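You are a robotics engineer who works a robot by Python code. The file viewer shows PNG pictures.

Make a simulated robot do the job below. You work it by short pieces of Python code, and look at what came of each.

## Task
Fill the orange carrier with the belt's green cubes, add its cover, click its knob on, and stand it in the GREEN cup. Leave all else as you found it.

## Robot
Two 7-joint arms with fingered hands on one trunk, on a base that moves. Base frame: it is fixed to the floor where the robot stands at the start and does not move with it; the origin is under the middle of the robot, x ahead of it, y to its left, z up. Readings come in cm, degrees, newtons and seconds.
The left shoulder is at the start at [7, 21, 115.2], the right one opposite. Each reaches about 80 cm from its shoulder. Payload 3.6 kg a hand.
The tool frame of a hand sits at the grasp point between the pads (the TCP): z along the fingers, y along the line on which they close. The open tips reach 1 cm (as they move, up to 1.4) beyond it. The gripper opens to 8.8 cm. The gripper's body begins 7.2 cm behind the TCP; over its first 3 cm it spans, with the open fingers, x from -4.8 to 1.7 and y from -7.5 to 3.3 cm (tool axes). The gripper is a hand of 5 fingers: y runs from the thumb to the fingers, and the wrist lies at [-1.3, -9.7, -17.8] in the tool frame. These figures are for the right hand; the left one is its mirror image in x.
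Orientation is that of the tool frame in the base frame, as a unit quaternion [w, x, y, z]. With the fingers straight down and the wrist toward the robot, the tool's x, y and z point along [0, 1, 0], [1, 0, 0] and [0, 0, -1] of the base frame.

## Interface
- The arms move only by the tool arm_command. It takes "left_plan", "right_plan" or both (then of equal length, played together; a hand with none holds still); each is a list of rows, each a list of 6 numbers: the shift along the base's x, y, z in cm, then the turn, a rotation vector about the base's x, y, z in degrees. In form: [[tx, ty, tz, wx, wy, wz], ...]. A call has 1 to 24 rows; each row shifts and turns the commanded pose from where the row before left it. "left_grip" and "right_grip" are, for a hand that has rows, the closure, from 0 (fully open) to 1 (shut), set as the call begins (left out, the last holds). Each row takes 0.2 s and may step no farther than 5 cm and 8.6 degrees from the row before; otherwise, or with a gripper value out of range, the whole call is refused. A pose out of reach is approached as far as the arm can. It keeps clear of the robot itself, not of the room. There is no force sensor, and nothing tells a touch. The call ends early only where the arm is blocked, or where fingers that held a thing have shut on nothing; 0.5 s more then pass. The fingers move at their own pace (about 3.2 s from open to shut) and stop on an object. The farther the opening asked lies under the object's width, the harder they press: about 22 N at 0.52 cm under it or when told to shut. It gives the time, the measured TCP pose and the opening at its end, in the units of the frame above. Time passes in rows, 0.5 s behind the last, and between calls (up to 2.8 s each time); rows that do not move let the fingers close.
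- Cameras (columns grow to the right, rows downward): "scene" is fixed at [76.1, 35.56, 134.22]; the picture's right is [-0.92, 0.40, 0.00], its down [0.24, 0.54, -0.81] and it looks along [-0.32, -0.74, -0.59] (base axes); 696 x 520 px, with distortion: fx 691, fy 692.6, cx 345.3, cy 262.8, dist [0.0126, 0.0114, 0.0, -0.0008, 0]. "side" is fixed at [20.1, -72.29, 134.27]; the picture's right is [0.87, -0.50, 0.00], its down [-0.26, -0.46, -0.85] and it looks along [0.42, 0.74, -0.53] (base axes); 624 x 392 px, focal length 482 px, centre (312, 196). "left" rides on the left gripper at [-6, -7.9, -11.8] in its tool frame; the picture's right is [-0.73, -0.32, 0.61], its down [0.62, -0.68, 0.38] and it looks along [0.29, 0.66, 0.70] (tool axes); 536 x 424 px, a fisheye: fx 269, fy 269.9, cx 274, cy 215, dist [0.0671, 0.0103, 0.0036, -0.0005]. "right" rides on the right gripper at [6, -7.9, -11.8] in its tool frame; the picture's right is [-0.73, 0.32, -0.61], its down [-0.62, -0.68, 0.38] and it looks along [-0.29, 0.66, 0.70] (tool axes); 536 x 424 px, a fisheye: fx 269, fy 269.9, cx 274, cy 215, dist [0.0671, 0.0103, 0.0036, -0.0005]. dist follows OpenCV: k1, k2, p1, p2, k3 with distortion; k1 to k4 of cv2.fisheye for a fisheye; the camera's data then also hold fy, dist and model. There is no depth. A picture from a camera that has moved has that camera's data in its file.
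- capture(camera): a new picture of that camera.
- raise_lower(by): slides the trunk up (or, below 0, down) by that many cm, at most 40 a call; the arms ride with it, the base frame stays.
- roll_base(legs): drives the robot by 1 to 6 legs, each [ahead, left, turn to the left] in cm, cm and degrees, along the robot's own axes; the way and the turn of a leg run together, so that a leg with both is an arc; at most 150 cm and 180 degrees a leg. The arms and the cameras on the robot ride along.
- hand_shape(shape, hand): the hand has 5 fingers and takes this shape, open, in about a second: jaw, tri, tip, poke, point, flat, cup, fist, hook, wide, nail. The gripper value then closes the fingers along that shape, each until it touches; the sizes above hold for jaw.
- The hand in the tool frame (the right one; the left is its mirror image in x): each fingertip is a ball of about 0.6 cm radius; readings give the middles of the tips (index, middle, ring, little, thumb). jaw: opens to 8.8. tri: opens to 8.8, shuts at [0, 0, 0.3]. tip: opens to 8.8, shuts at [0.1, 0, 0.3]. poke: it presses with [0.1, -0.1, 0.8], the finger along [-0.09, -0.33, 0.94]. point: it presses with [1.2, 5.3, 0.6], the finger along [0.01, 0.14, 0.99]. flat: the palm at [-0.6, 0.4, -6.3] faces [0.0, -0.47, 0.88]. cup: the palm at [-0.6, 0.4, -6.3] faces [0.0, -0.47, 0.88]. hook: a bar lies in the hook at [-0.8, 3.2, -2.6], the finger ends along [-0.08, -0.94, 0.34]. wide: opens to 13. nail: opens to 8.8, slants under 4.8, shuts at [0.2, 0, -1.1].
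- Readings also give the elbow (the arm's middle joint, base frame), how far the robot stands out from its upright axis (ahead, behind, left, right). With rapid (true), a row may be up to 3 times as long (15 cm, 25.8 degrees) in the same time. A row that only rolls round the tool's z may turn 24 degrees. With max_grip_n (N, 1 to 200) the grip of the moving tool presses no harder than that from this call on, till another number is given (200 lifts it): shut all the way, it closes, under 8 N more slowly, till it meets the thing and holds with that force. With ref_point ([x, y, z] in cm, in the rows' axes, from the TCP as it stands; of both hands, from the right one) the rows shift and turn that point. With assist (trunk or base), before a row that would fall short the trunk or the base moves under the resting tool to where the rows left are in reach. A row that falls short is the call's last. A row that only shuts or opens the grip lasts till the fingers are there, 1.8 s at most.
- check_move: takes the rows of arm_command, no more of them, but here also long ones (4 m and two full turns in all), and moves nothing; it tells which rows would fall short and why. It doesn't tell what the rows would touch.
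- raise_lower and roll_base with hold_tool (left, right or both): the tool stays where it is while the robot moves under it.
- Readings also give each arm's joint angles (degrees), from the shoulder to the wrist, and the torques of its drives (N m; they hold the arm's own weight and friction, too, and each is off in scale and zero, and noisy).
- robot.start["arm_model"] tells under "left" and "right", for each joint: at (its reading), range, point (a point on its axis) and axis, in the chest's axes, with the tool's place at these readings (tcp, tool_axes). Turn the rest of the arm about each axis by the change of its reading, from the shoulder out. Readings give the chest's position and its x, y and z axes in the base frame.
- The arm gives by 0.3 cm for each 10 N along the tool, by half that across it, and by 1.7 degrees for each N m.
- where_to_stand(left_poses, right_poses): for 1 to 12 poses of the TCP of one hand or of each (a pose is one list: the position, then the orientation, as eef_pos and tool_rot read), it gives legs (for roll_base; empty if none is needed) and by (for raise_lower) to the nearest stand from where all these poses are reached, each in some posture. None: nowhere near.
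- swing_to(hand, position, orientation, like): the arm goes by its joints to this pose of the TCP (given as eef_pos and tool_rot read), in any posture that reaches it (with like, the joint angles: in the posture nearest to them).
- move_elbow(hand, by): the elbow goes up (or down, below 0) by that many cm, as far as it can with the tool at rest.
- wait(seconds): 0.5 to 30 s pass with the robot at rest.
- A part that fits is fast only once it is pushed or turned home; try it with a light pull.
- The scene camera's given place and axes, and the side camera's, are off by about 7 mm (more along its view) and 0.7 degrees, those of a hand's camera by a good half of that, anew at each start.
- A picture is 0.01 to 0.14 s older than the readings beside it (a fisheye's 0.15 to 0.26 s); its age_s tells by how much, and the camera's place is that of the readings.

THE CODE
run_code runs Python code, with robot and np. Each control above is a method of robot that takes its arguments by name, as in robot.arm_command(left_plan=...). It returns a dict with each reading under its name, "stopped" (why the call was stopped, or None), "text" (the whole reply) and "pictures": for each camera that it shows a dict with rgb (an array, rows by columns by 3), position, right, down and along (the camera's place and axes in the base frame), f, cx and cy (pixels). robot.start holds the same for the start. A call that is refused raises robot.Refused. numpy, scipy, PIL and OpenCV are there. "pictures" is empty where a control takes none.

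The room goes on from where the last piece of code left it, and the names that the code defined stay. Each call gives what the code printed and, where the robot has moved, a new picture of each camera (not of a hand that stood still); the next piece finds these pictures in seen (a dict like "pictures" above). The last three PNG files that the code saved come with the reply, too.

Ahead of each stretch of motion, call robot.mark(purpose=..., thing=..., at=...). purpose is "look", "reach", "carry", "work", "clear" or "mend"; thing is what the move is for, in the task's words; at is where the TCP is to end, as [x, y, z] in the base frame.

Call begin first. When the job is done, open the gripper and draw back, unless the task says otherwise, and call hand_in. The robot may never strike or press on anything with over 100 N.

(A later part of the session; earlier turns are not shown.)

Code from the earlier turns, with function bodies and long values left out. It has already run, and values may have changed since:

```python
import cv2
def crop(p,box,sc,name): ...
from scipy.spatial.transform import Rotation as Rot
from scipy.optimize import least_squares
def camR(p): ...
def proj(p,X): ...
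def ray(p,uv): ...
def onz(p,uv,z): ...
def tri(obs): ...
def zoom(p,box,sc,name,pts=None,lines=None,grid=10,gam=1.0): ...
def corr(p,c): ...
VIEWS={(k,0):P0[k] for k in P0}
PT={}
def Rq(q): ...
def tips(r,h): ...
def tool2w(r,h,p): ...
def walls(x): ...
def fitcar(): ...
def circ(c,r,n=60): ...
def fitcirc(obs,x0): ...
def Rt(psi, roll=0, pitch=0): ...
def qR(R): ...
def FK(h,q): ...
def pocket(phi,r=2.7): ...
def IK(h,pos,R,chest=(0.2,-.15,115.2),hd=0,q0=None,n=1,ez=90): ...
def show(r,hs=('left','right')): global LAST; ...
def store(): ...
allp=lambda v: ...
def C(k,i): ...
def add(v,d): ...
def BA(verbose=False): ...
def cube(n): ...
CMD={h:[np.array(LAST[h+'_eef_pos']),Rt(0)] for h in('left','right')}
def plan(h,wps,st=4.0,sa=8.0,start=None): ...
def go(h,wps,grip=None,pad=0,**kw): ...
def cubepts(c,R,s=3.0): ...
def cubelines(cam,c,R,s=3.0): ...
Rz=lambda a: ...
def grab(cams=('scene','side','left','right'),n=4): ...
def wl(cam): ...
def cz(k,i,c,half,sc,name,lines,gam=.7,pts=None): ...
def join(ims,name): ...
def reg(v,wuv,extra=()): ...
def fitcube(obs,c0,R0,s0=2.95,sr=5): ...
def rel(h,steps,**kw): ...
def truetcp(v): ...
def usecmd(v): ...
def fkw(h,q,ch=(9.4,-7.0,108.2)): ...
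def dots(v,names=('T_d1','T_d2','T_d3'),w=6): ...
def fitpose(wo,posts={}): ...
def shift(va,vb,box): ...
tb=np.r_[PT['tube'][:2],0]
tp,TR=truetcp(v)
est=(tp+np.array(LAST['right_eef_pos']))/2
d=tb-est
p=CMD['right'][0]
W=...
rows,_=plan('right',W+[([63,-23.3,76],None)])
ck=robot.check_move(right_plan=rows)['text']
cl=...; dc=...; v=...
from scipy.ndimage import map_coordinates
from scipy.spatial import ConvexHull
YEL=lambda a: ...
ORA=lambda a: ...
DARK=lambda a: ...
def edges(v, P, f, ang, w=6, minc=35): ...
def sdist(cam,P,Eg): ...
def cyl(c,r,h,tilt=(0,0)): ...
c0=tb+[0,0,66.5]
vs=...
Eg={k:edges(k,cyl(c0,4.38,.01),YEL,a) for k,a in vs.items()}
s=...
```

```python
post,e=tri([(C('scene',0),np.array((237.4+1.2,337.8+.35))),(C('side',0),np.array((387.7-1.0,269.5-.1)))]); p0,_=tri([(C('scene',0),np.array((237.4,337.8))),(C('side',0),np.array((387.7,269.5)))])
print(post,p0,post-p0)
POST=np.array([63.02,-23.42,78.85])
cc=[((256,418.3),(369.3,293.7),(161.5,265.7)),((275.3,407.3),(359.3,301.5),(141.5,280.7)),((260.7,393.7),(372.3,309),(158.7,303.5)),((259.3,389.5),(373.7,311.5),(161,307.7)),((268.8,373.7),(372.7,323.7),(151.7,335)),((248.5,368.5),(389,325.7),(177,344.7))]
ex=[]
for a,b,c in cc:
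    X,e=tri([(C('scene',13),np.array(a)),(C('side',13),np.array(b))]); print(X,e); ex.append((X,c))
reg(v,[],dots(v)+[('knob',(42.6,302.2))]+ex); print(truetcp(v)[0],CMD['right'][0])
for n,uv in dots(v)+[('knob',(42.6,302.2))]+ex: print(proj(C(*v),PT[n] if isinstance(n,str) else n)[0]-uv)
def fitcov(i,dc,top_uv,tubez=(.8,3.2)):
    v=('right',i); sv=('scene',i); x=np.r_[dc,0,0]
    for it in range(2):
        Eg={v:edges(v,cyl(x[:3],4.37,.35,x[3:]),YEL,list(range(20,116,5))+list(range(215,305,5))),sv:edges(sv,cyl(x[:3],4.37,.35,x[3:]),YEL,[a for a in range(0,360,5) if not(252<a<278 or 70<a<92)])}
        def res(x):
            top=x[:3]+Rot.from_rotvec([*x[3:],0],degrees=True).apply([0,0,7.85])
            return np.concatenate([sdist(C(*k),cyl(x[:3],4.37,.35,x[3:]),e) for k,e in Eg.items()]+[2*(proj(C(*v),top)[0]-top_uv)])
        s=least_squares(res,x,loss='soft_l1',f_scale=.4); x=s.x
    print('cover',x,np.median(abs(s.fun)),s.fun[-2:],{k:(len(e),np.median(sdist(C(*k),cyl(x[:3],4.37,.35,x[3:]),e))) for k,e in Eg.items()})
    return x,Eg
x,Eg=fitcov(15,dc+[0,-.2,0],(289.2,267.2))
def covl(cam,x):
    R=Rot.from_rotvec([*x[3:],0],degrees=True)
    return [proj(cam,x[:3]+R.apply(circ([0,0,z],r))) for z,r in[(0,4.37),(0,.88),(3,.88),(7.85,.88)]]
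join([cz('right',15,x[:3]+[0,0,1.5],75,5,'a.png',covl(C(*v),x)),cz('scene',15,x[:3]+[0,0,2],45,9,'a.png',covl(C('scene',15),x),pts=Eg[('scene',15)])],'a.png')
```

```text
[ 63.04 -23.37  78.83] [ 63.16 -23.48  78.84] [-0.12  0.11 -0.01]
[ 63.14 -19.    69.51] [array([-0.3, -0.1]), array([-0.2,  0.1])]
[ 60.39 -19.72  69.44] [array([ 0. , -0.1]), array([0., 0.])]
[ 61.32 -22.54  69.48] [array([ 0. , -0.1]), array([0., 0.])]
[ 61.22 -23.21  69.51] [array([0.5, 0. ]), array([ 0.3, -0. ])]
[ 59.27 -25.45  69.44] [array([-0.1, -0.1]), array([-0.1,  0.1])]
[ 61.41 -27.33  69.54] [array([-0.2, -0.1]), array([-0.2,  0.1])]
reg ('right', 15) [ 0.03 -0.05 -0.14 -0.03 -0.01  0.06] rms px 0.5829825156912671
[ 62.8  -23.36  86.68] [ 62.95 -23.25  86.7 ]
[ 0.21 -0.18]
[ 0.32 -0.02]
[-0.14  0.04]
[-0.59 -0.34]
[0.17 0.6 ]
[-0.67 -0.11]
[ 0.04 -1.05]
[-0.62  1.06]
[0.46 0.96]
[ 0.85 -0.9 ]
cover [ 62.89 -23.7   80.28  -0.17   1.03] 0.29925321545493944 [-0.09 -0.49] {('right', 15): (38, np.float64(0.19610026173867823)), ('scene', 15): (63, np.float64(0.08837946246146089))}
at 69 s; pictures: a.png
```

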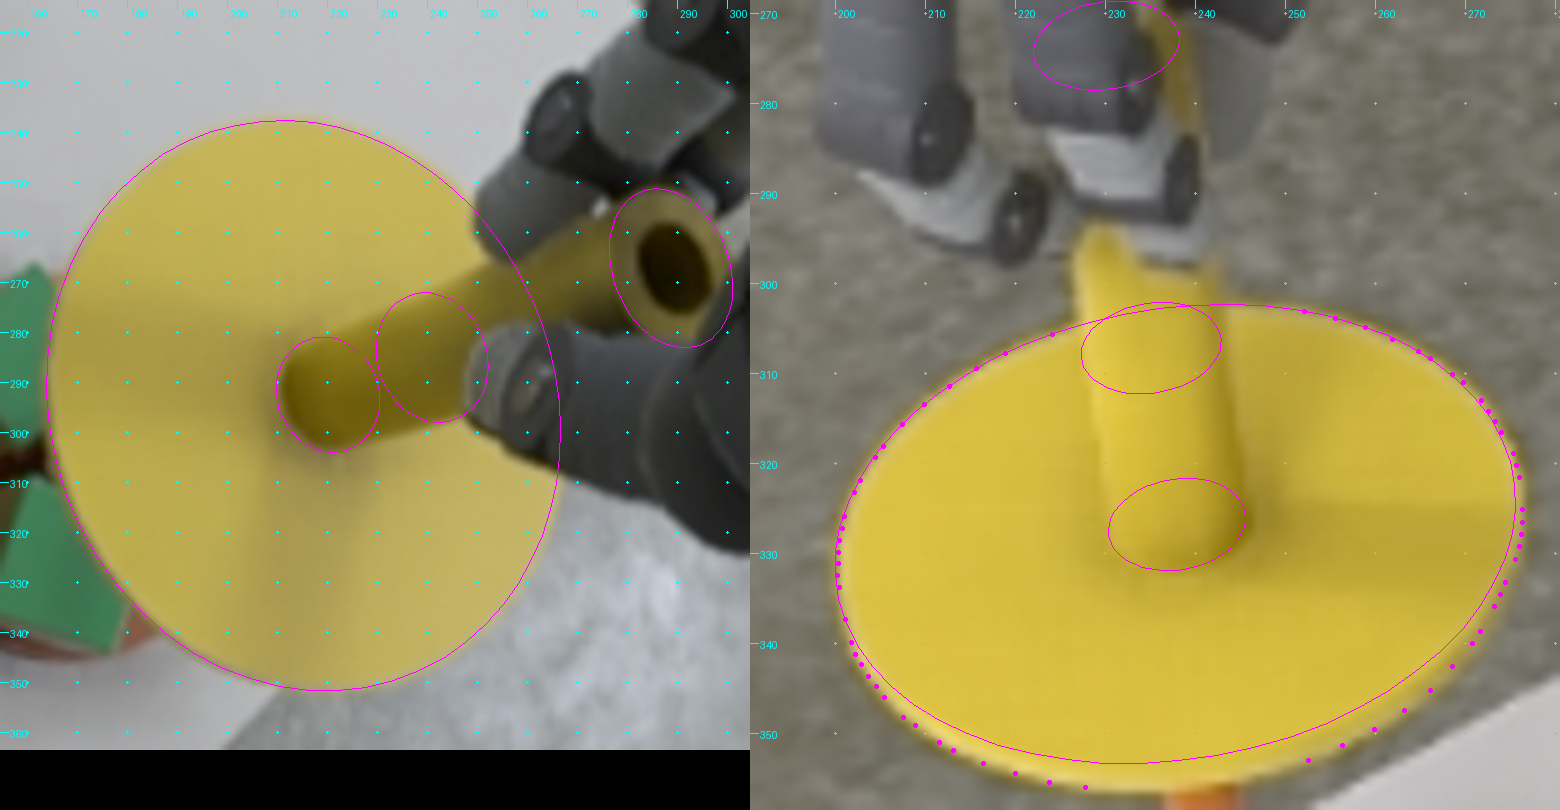

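```python
POST=np.array([63.03,-23.40,78.85])
rel('right',[([.085,.28,-.65],[0,-.5,0])])
i=grab(('scene','right')); v=('right',i); usecmd(v)
def track(va,vb,items,w=7):
    A=VIEWS[va]['rgb'].astype(np.float32); B=VIEWS[vb]['rgb'].astype(np.float32); out=[]
    for n,uv in items:
        X=PT[n] if isinstance(n,str) else n; g=np.array(uv)+proj(C(*vb),X)[0]-proj(C(*va),X)[0]
        T=cv2.getRectSubPix(A,(2*w+1,)*2,tuple(map(float,uv))); Sx=cv2.getRectSubPix(B,(2*w+11,)*2,tuple(map(float,g)))
        m=cv2.matchTemplate(Sx,T,cv2.TM_CCOEFF_NORMED); y,xx=np.unravel_index(m.argmax(),m.shape)
        if m.max()<.85 or not(0<y<10 and 0<xx<10): continue
        f=lambda a,b,c:(a-c)/(2*(a-2*b+c))
        out.append((n,g+[xx-5+f(*m[y,xx-1:xx+2]),y-5+f(*m[y-1:y+2,xx])]))
    return out
it=dots(v)+track(('right',15),v,[('knob',(42.6,302.2))],20)+track(('right',15),v,ex,4); print(len(it))
reg(v,[],it); print(truetcp(v)[0],CMD['right'][0])
x,Eg=fitcov(i,np.array([63.03,-23.42,79.63]),(289.2,267.2))
join([cz('right',i,x[:3]+[0,0,1.5],75,5,'a.png',covl(C(*v),x)),cz('scene',i,x[:3]+[0,0,2],45,9,'a.png',covl(C('scene',i),x),pts=proj(C('scene',i),POST))],'a.png')
```

```text
t 69.4 stopped None base [9.37, -7.55, 0.1] chest [9.5, -6.97, 108.21]
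right [62.87, -23.19, 85.78] [0.004, 0.463, 0.886, -0.001] open 0.73 q [109.5, 50.5, -123.3, 109.4, 75.2, -35.4, 32.7] elbow [36.86, -50.3, 113.87] 
  tips [[0.77, 0.47, 0.39], [-0.81, 1.03, 0.29], [-2.21, -0.39, -5.5], [-3.1, -0.51, -5.93], [0.07, -1.27, 0.21]] 
  tq [16.72, -1.86, 6.31, -0.16, -0.17, 0.51, 0.05]
  err [-0.17 -0.22 -0.27] [-0.31  0.15 -0.18]
view 16 right cam in tool [  5.87  -7.99 -11.84]
10
reg ('right', 16) [-0.02 -0.02 -0.22 -0.08 -0.07  0.05] rms px 0.5686297846793469
[ 62.77 -23.06  86.05] [ 63.04 -22.97  86.05]
cover [ 63.   -23.47  79.68  -1.23   0.22] 0.19479577926358616 [ 0.17 -3.82] {('right', 16): (38, np.float64(0.08941140159589622)), ('scene', 16): (63, np.float64(0.27587990217207903))}
at 69 s; pictures: scene, right, side, a.png
```

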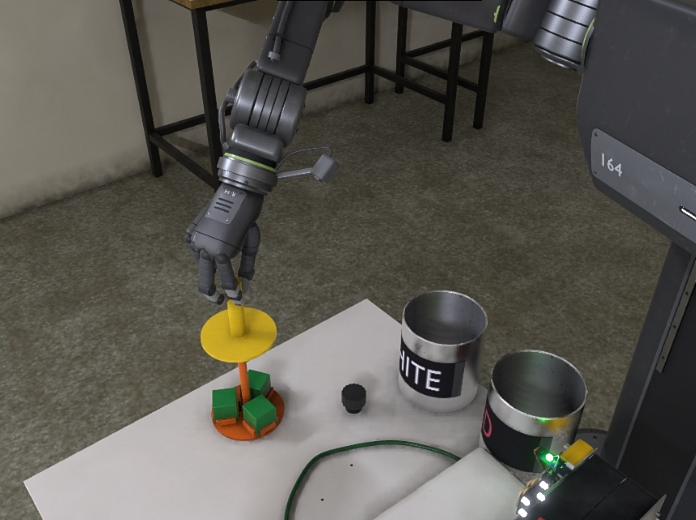

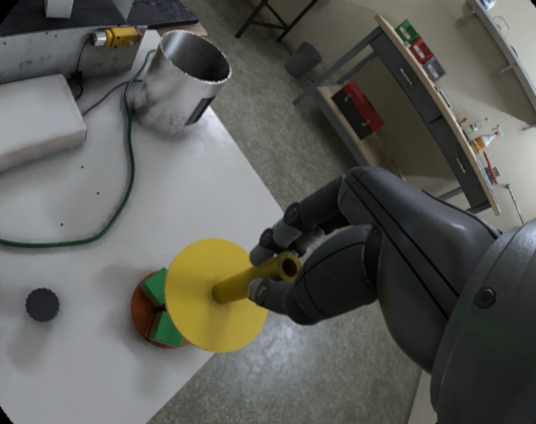

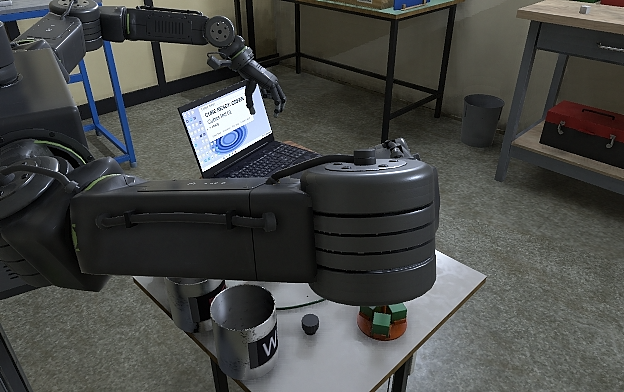

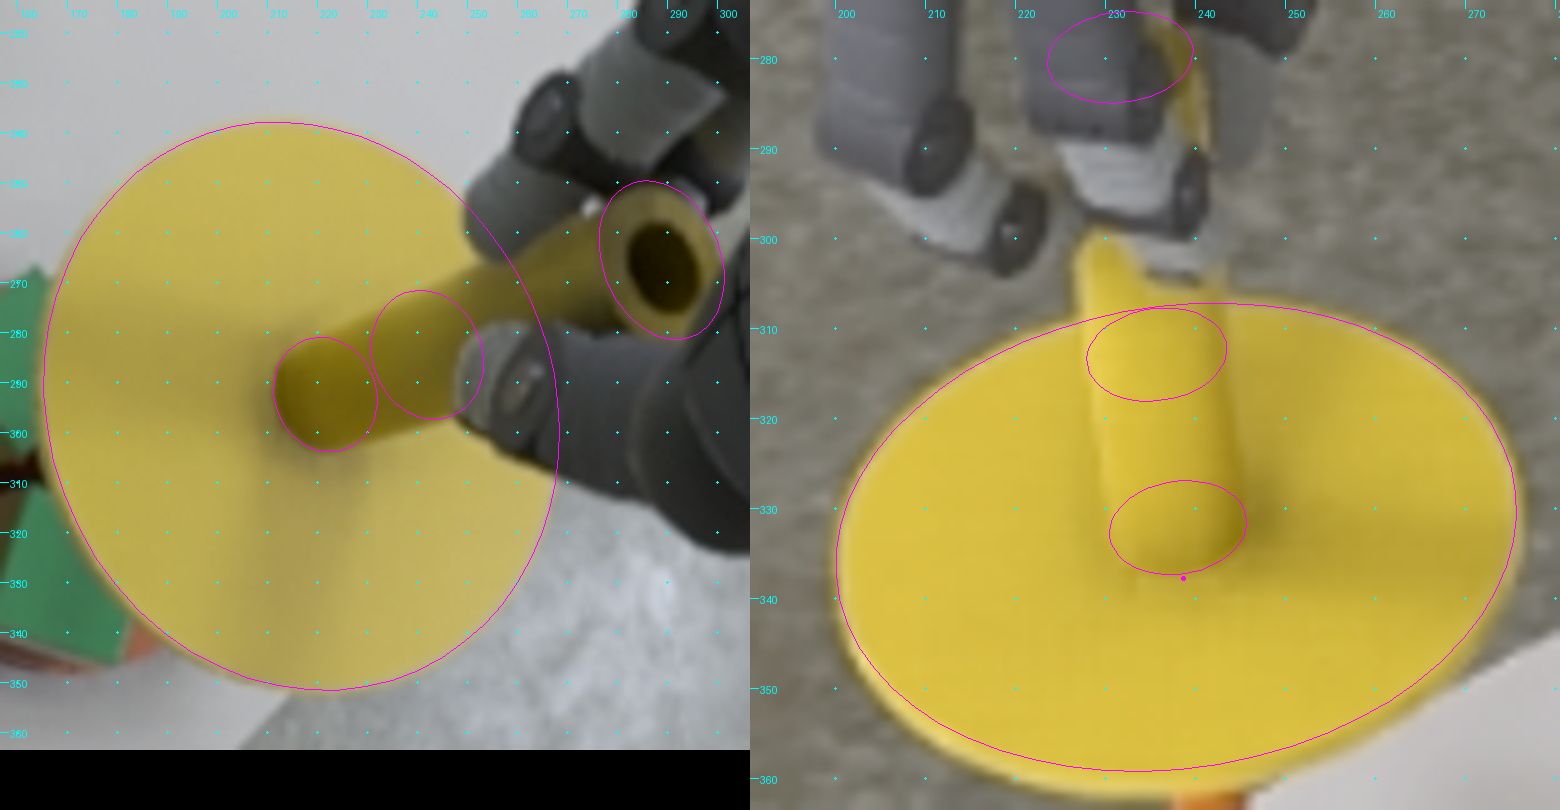

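```python
rel('right',[([.02,.05,-.25],None),([0,0,-1.2],None,.3)])
i=grab(('scene','right'),2); v=('right',i); usecmd(v)
join([zoom(VIEWS[('right',j)],(120,215,320,365),4,'a.png',gam=.7) for j in(16,i)],'a.png')
join([zoom(VIEWS[('scene',j)],(190,270,295,445),5,'b.png',gam=.8) for j in(16,i)],'b.png')
print(shift(('scene',16),('scene',i),(205,402,290,445)))
```

```text
t 70.9 stopped None base [9.37, -7.55, 0.1] chest [9.5, -6.97, 108.19]
right [62.96, -23.11, 84.43] [0.004, 0.462, 0.887, 0.0] open 0.72 q [108.5, 49.4, -124.9, 108.6, 72.9, -33.3, 34.6] elbow [37.36, -49.77, 113.54] 
  tips [[0.77, 0.47, 0.39], [-0.81, 1.03, 0.29], [-2.21, -0.39, -5.5], [-3.1, -0.51, -5.93], [0.07, -1.27, 0.21]] 
  tq [17.07, -0.9, 6.29, -0.13, -0.22, 0.54, 0.06]
  err [-0.1  -0.19 -0.17] [-0.21  0.09 -0.03]
view 17 right cam in tool [  5.82  -8.02 -11.54]
(array([-0.01, -0.02], dtype=float32), 0.9999247507085803)
at 71 s; pictures: scene, right, side, a.png, b.png
```

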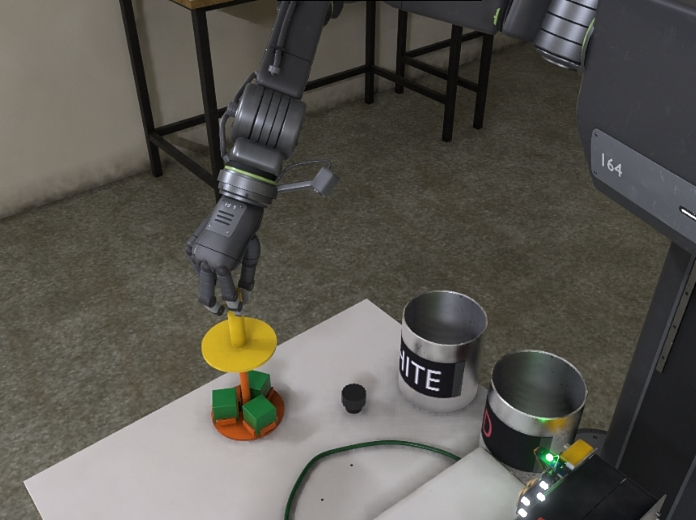

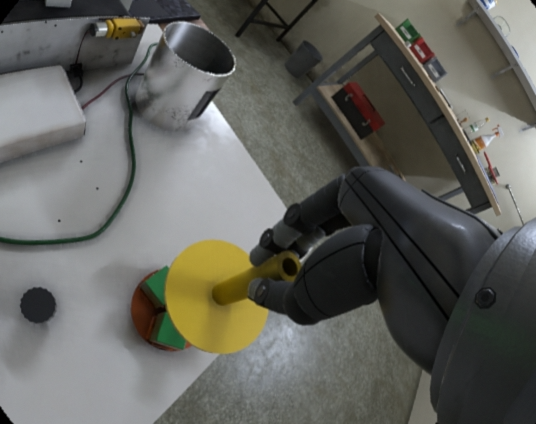

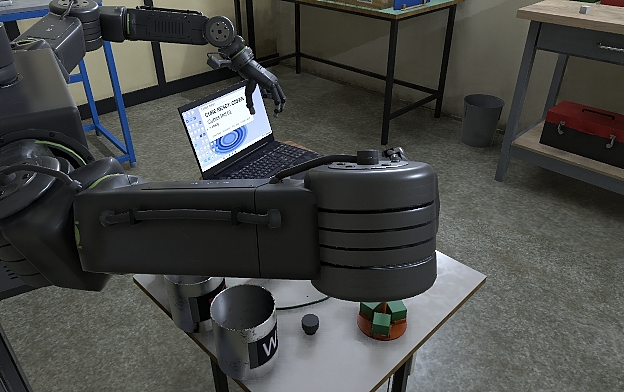

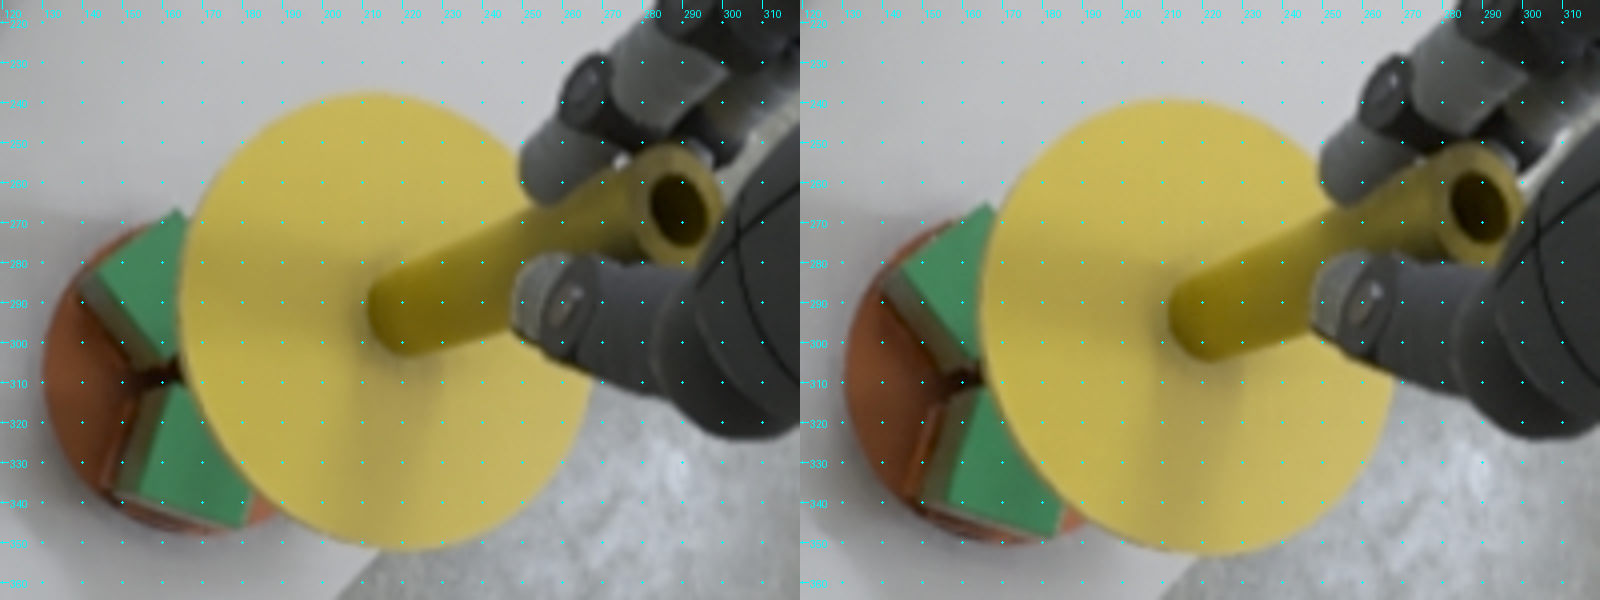

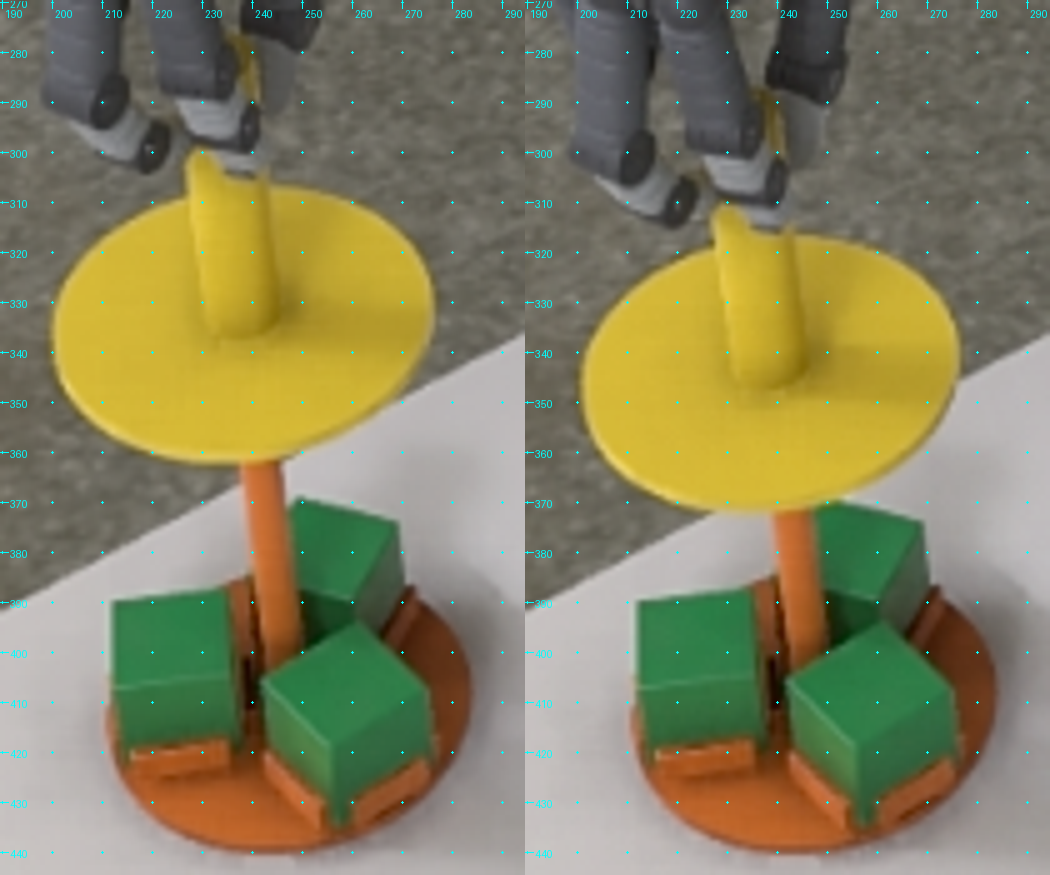

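```python
rel('right',[([-.02,-.14,-1.5],None,.75),([0,0,-6],None,1),([0,0,-.85],None,.45)])
i=grab(('scene','right','side'),2); v=('right',i); usecmd(v)
join([zoom(VIEWS[('right',j)],(140,215,340,365),4,'a.png',gam=.7) for j in(17,i)],'a.png')
join([zoom(VIEWS[('scene',i)],(190,300,295,445),6,'b.png',gam=.8,lines=[proj(C('scene',i),circ([*POST[:2],69.85],4.37))]),zoom(VIEWS[('side',i)],(350,262,415,345),10,'b.png',gam=.8)],'b.png')
```

```text
t 73.5 stopped None base [9.37, -7.55, 0.1] chest [9.42, -6.96, 108.38]
right [63.02, -23.21, 76.11] [0.004, 0.462, 0.887, 0.0] open 0.69 q [95.9, 46.8, -125.0, 103.3, 57.1, -27.1, 43.7] elbow [38.98, -48.83, 108.97] 
  tips [[0.81, 0.39, 0.25], [-0.81, 1.03, 0.29], [-2.21, -0.39, -5.5], [-3.1, -0.51, -5.93], [-0.1, -1.33, 0.3]] 
  tq [16.99, 0.01, 6.06, 0.37, -0.24, 0.4, 0.08]
  err [-0.02 -0.15 -0.14] [-0.21  0.09 -0.03]
view 18 right cam in tool [  6.1   -8.07 -11.7 ]
at 74 s; pictures: scene, right, side, a.png, b.png
```

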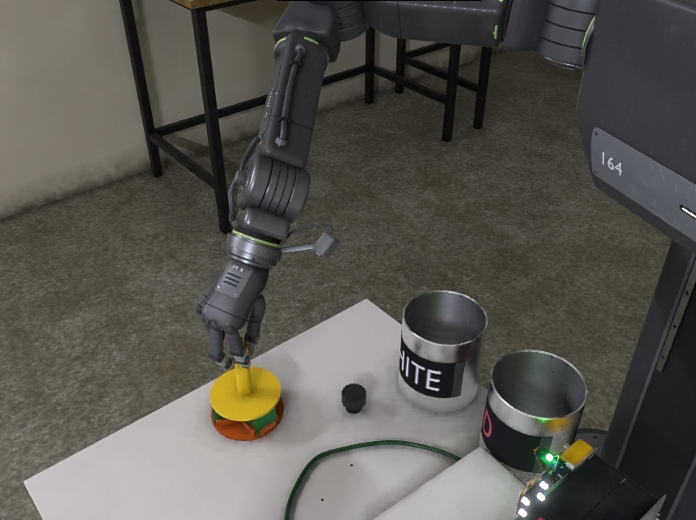

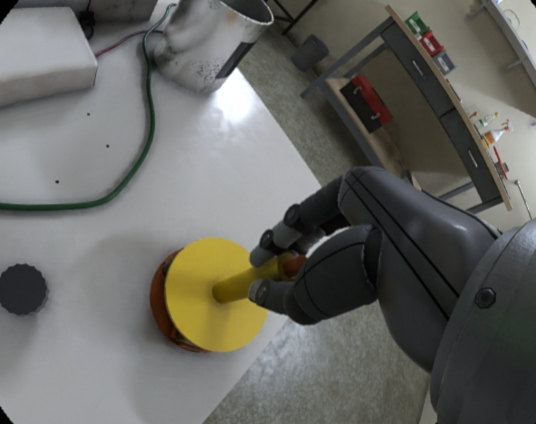

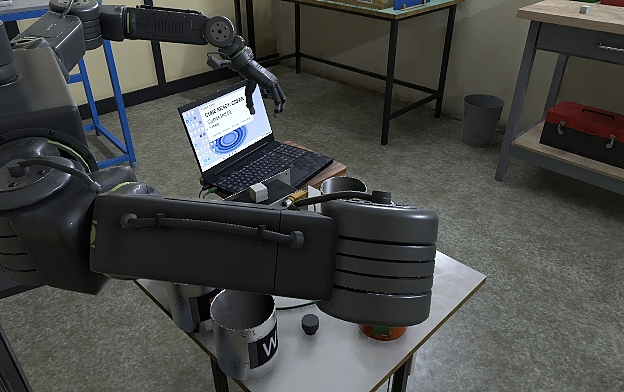

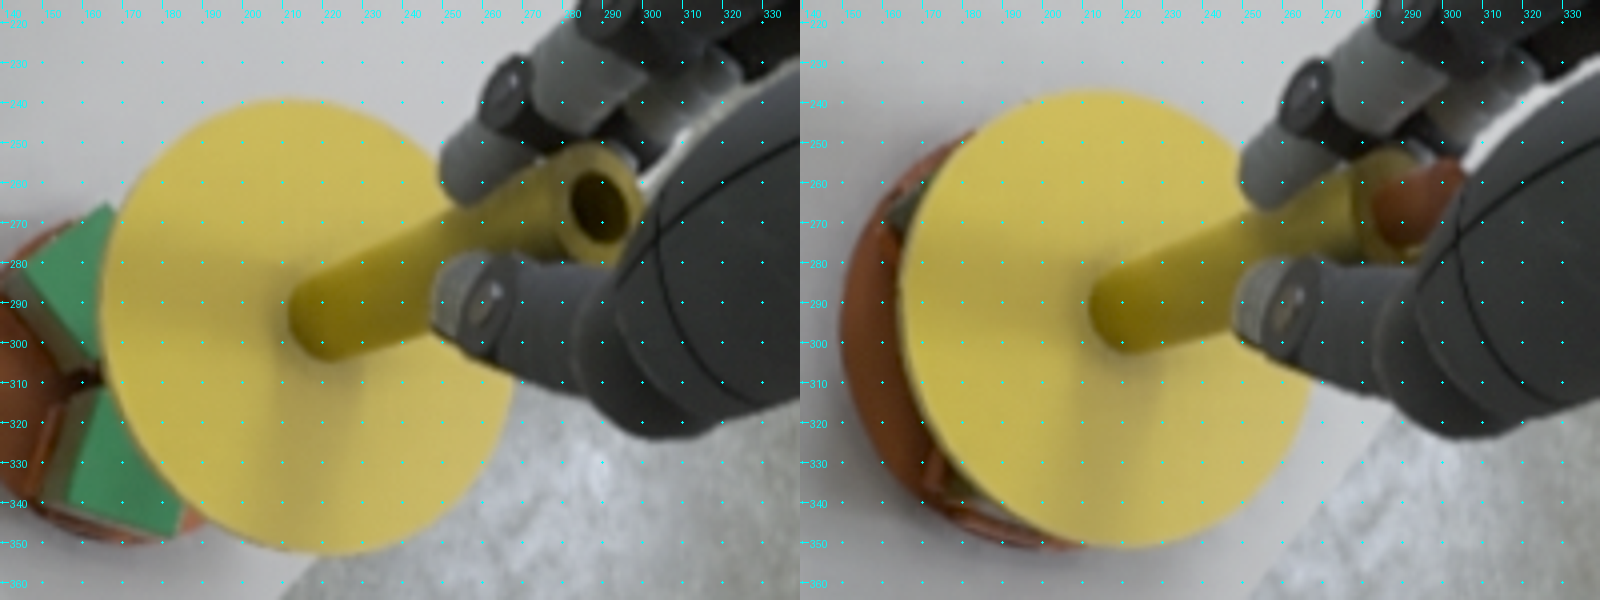

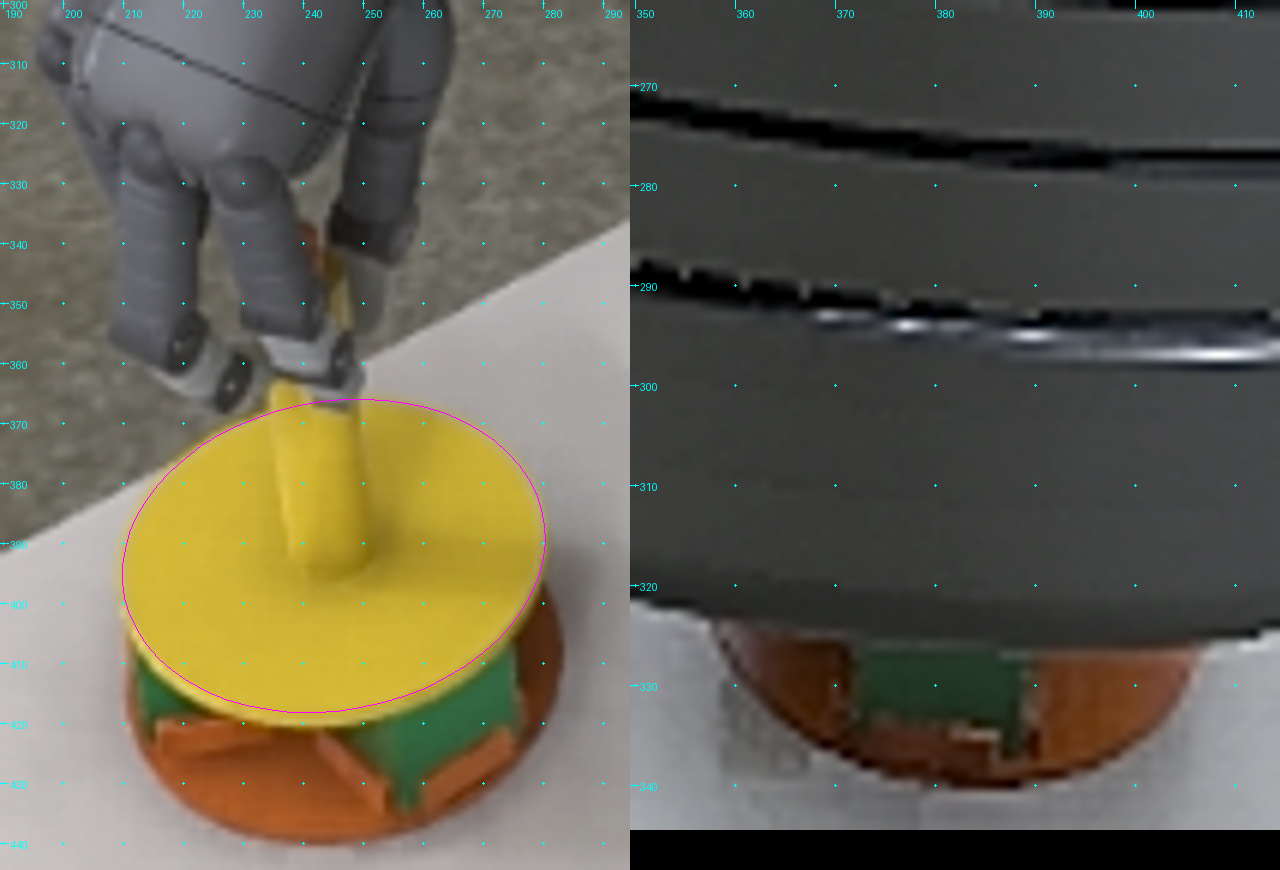

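```python
robot.mark(purpose='clear',thing='cover',at=[63,-23.2,81.5])
r=robot.arm_command(right_plan=[[0]*6],right_grip=0.46); show(r,('right',))
p,R=CMD['right']; RK=Rt(85); kb=np.r_[PT['knob'][:2],0]+RK.apply([.08,.18,0])
W=[(p+[0,0,5.3],None,2.7)]
W2=[([56,-21,81.5],Rt(65)),(kb+[0,0,77],RK),(kb+[0,0,71.3],None,3)]
rows,_=plan('right',W+W2+[(kb+[0,0,68.4],None)]); ck=robot.check_move(right_plan=rows)['text']; print(len(rows),ck)
if 'every row is in reach' in ck and r['right_opening']>3:
    go('right',W)
    robot.mark(purpose='reach',thing='knob',at=[50.4,-18.4,68.4])
    go('right',W2)
    i=grab(('scene','side','right')); v=('right',i); usecmd(v)
    K=PT['knob']
    kl=lambda cam,K:[proj(cam,circ(K,1.57)),proj(cam,circ(K-[0,0,1.6],1.57)),proj(cam,circ(K-[0,0,2.65],1.1))]
    join([cz('right',i,K,60,7,'a.png',kl(C(*v),K),gam=.6),cz('scene',i,K,35,12,'a.png',kl(C('scene',i),K),gam=.6,pts=proj(C('scene',i),tips(LAST,'right')))],'a.png')
    join([zoom(VIEWS[('scene',i)],(200,325,295,445),8,'b.png',gam=.8,lines=[proj(C('scene',i),circ([*POST[:2],69.85],4.37))],pts=proj(C('scene',i),POST)),zoom(VIEWS[('side',i)],(350,262,415,345),11,'b.png',gam=.8,pts=proj(C('side',i),POST))],'b.png')
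```

```text
t 75.2 stopped None base [9.37, -7.55, 0.1] chest [9.41, -6.96, 108.38]
right [63.0, -23.22, 76.1] [0.004, 0.462, 0.887, 0.0] open 4.86 q [95.9, 46.9, -125.0, 103.3, 57.1, -27.1, 43.7] elbow [38.98, -48.83, 108.97] 
  tips [[0.69, 2.97, 0.42], [-0.69, 2.83, 0.31], [-2.14, -0.65, -4.76], [-3.11, -0.67, -5.33], [-0.02, -3.09, 0.29]] 
  tq [17.77, -0.35, 5.92, 0.23, -0.15, 0.44, 0.05]
12 every row is in reach
right fingertips at the last pose, as now bent (base frame): [[49.7, -15.4, 67.8], [51.1, -15.7, 67.9], [52.2, -19.3, 73.0], [53.2, -19.5, 73.5], [49.9, -21.6, 67.9]]
t 76.2 stopped None base [9.37, -7.55, 0.1] chest [9.52, -6.83, 108.02]
right [62.83, -23.24, 81.36] [0.004, 0.462, 0.887, -0.001] open 4.89 q [101.9, 49.8, -121.9, 107.2, 67.4, -32.8, 36.1] elbow [37.64, -49.95, 110.78] 
  tips [[0.69, 2.97, 0.42], [-0.69, 2.83, 0.31], [-2.1, -0.59, -4.65], [-3.1, -0.66, -5.24], [-0.02, -3.09, 0.29]] 
  tq [18.08, -1.29, 6.24, -0.18, -0.08, 0.46, 0.01]
  err [-0.21 -0.18 -0.19] [-0.31  0.15 -0.03]
t 78.6 stopped None base [9.37, -7.55, 0.1] chest [9.5, -6.83, 108.06]
right [50.12, -18.46, 70.9] [0.0, 0.043, 0.999, -0.001] open 4.89 q [86.9, 48.2, -123.7, 109.8, 101.0, -24.0, -39.8] elbow [38.27, -49.26, 105.24] 
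  tips [[0.69, 2.97, 0.42], [-0.69, 2.83, 0.31], [-2.1, -0.59, -4.65], [-3.1, -0.66, -5.24], [-0.02, -3.09, 0.29]] 
  tq [15.44, -0.09, 5.14, 0.9, 0.16, 0.49, 0.07]
  err [-0.19 -0.11 -0.4 ] [-0.11  0.    0.07]
view 19 right cam in tool [  5.93  -8.12 -11.77]
at 79 s; pictures: scene, right, side, a.png, b.png
```

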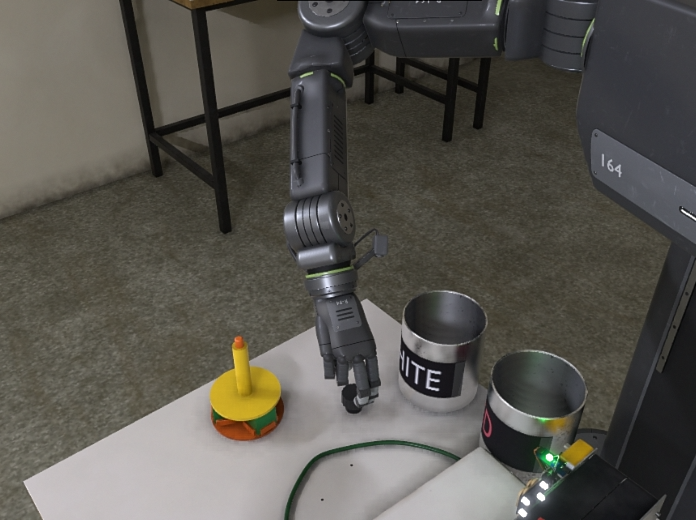

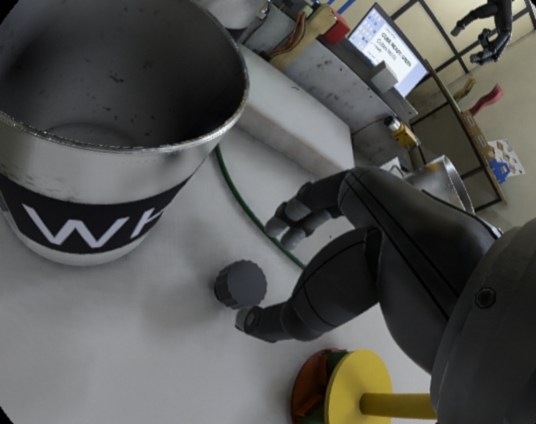

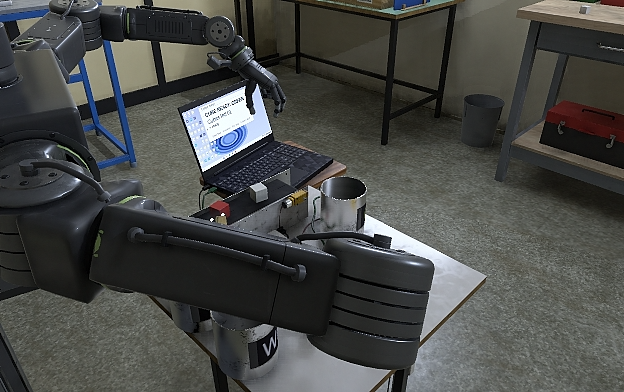

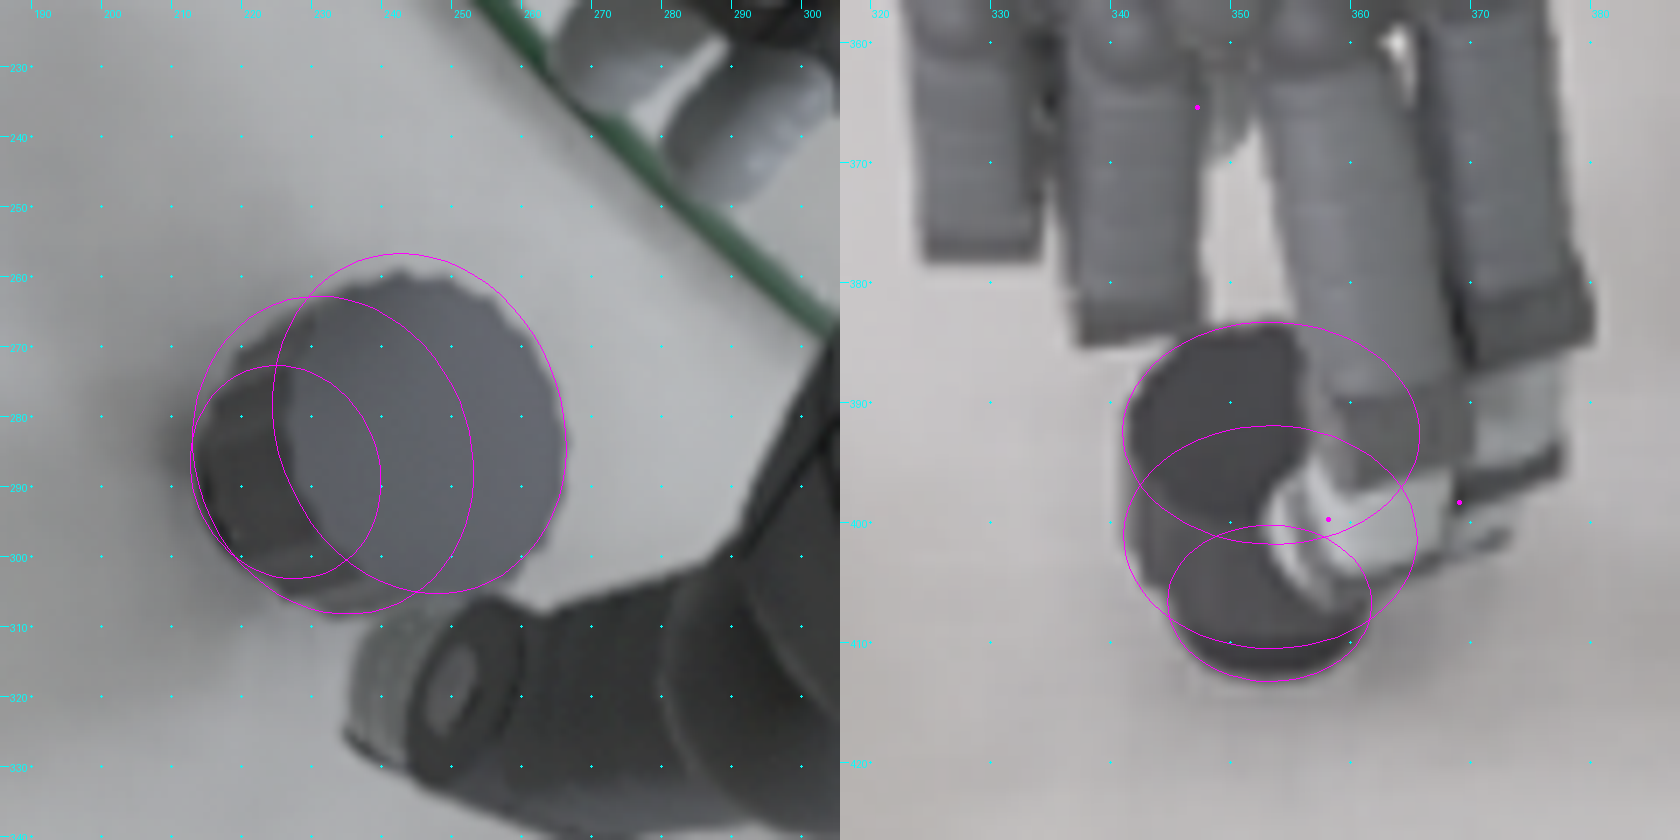

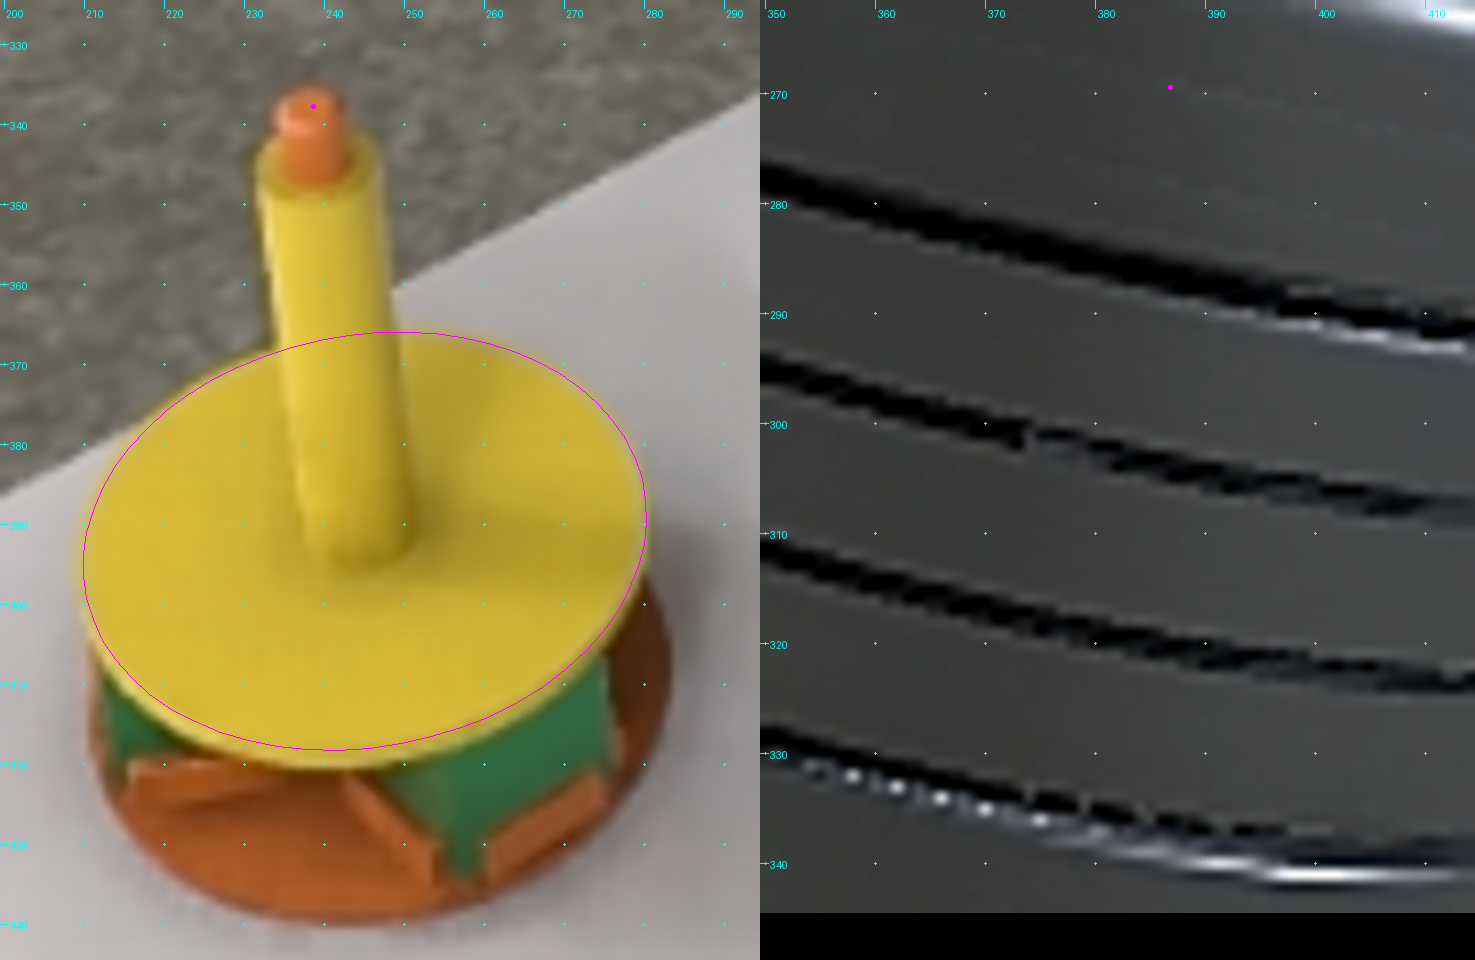

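```python
reg(v,[],[('knob',(245.6,282.5))]+dots(v))
tp,TR=truetcp(v); kt=TR.inv().apply(K-tp); print(tp,CMD['right'][0],'knob in tool',kt)
d=TR.apply([kt[0]+.05,kt[1]+.18,0]); d[2]=0; print(d)
if np.linalg.norm(d)<.4:
    rel('right',[(d+[0,0,-.9],None),([0,0,-1.7],None,.9)])
    r=robot.arm_command(right_plan=[[0]*6],right_grip=1.0,max_grip_n=22); show(r,('right',))
    i=grab(('scene','right')); v=('right',i); usecmd(v)
    join([cz('right',i,K,60,7,'a.png',kl(C(*v),K),gam=.6),cz('scene',i,K,35,12,'a.png',kl(C('scene',i),K),gam=.6,pts=proj(C('scene',i),tips(LAST,'right')))],'a.png')
    print(CMD['right'][0])
```

```text
reg ('right', 19) [ 0.04 -0.1   0.03  0.05  0.02 -0.  ] rms px 0.07497145464596144
[ 50.25 -18.29  71.19] [ 50.31 -18.35  71.3 ] knob in tool [-0.14 -0.23  2.41]
[ 0.09 -0.05  0.  ]
t 79.7 stopped None base [9.37, -7.55, 0.1] chest [9.49, -6.83, 108.06]
right [50.29, -18.69, 68.48] [0.001, 0.044, 0.999, -0.001] open 4.89 q [82.8, 47.1, -122.9, 106.4, 101.3, -22.6, -42.6] elbow [38.46, -48.63, 103.85] 
  tips [[0.69, 2.97, 0.42], [-0.69, 2.83, 0.31], [-2.1, -0.59, -4.65], [-3.1, -0.66, -5.24], [-0.02, -3.09, 0.29]] 
  tq [15.3, 0.22, 5.35, 1.05, 0.16, 0.47, 0.01]
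  err [-0.11 -0.29 -0.22] [-0.12 -0.11 -0.04]
t 81.5 stopped None base [9.37, -7.55, 0.1] chest [9.49, -6.83, 108.06]
right [50.29, -18.69, 68.47] [0.001, 0.044, 0.999, -0.001] open 2.16 q [82.8, 47.0, -122.9, 106.4, 101.3, -22.5, -42.6] elbow [38.46, -48.63, 103.85] 
  tips [[0.8, 1.64, 0.35], [-0.78, 1.68, 0.29], [-2.06, -0.58, -5.1], [-3.11, -0.58, -5.53], [0.02, -2.03, 0.13]] 
  tq [16.21, 0.41, 5.32, 1.13, 0.18, 0.42, 0.04]
view 20 right cam in tool [  5.96  -7.89 -11.73]
[ 50.4 -18.4  68.7]
at 82 s; pictures: scene, right, side, a.png
```

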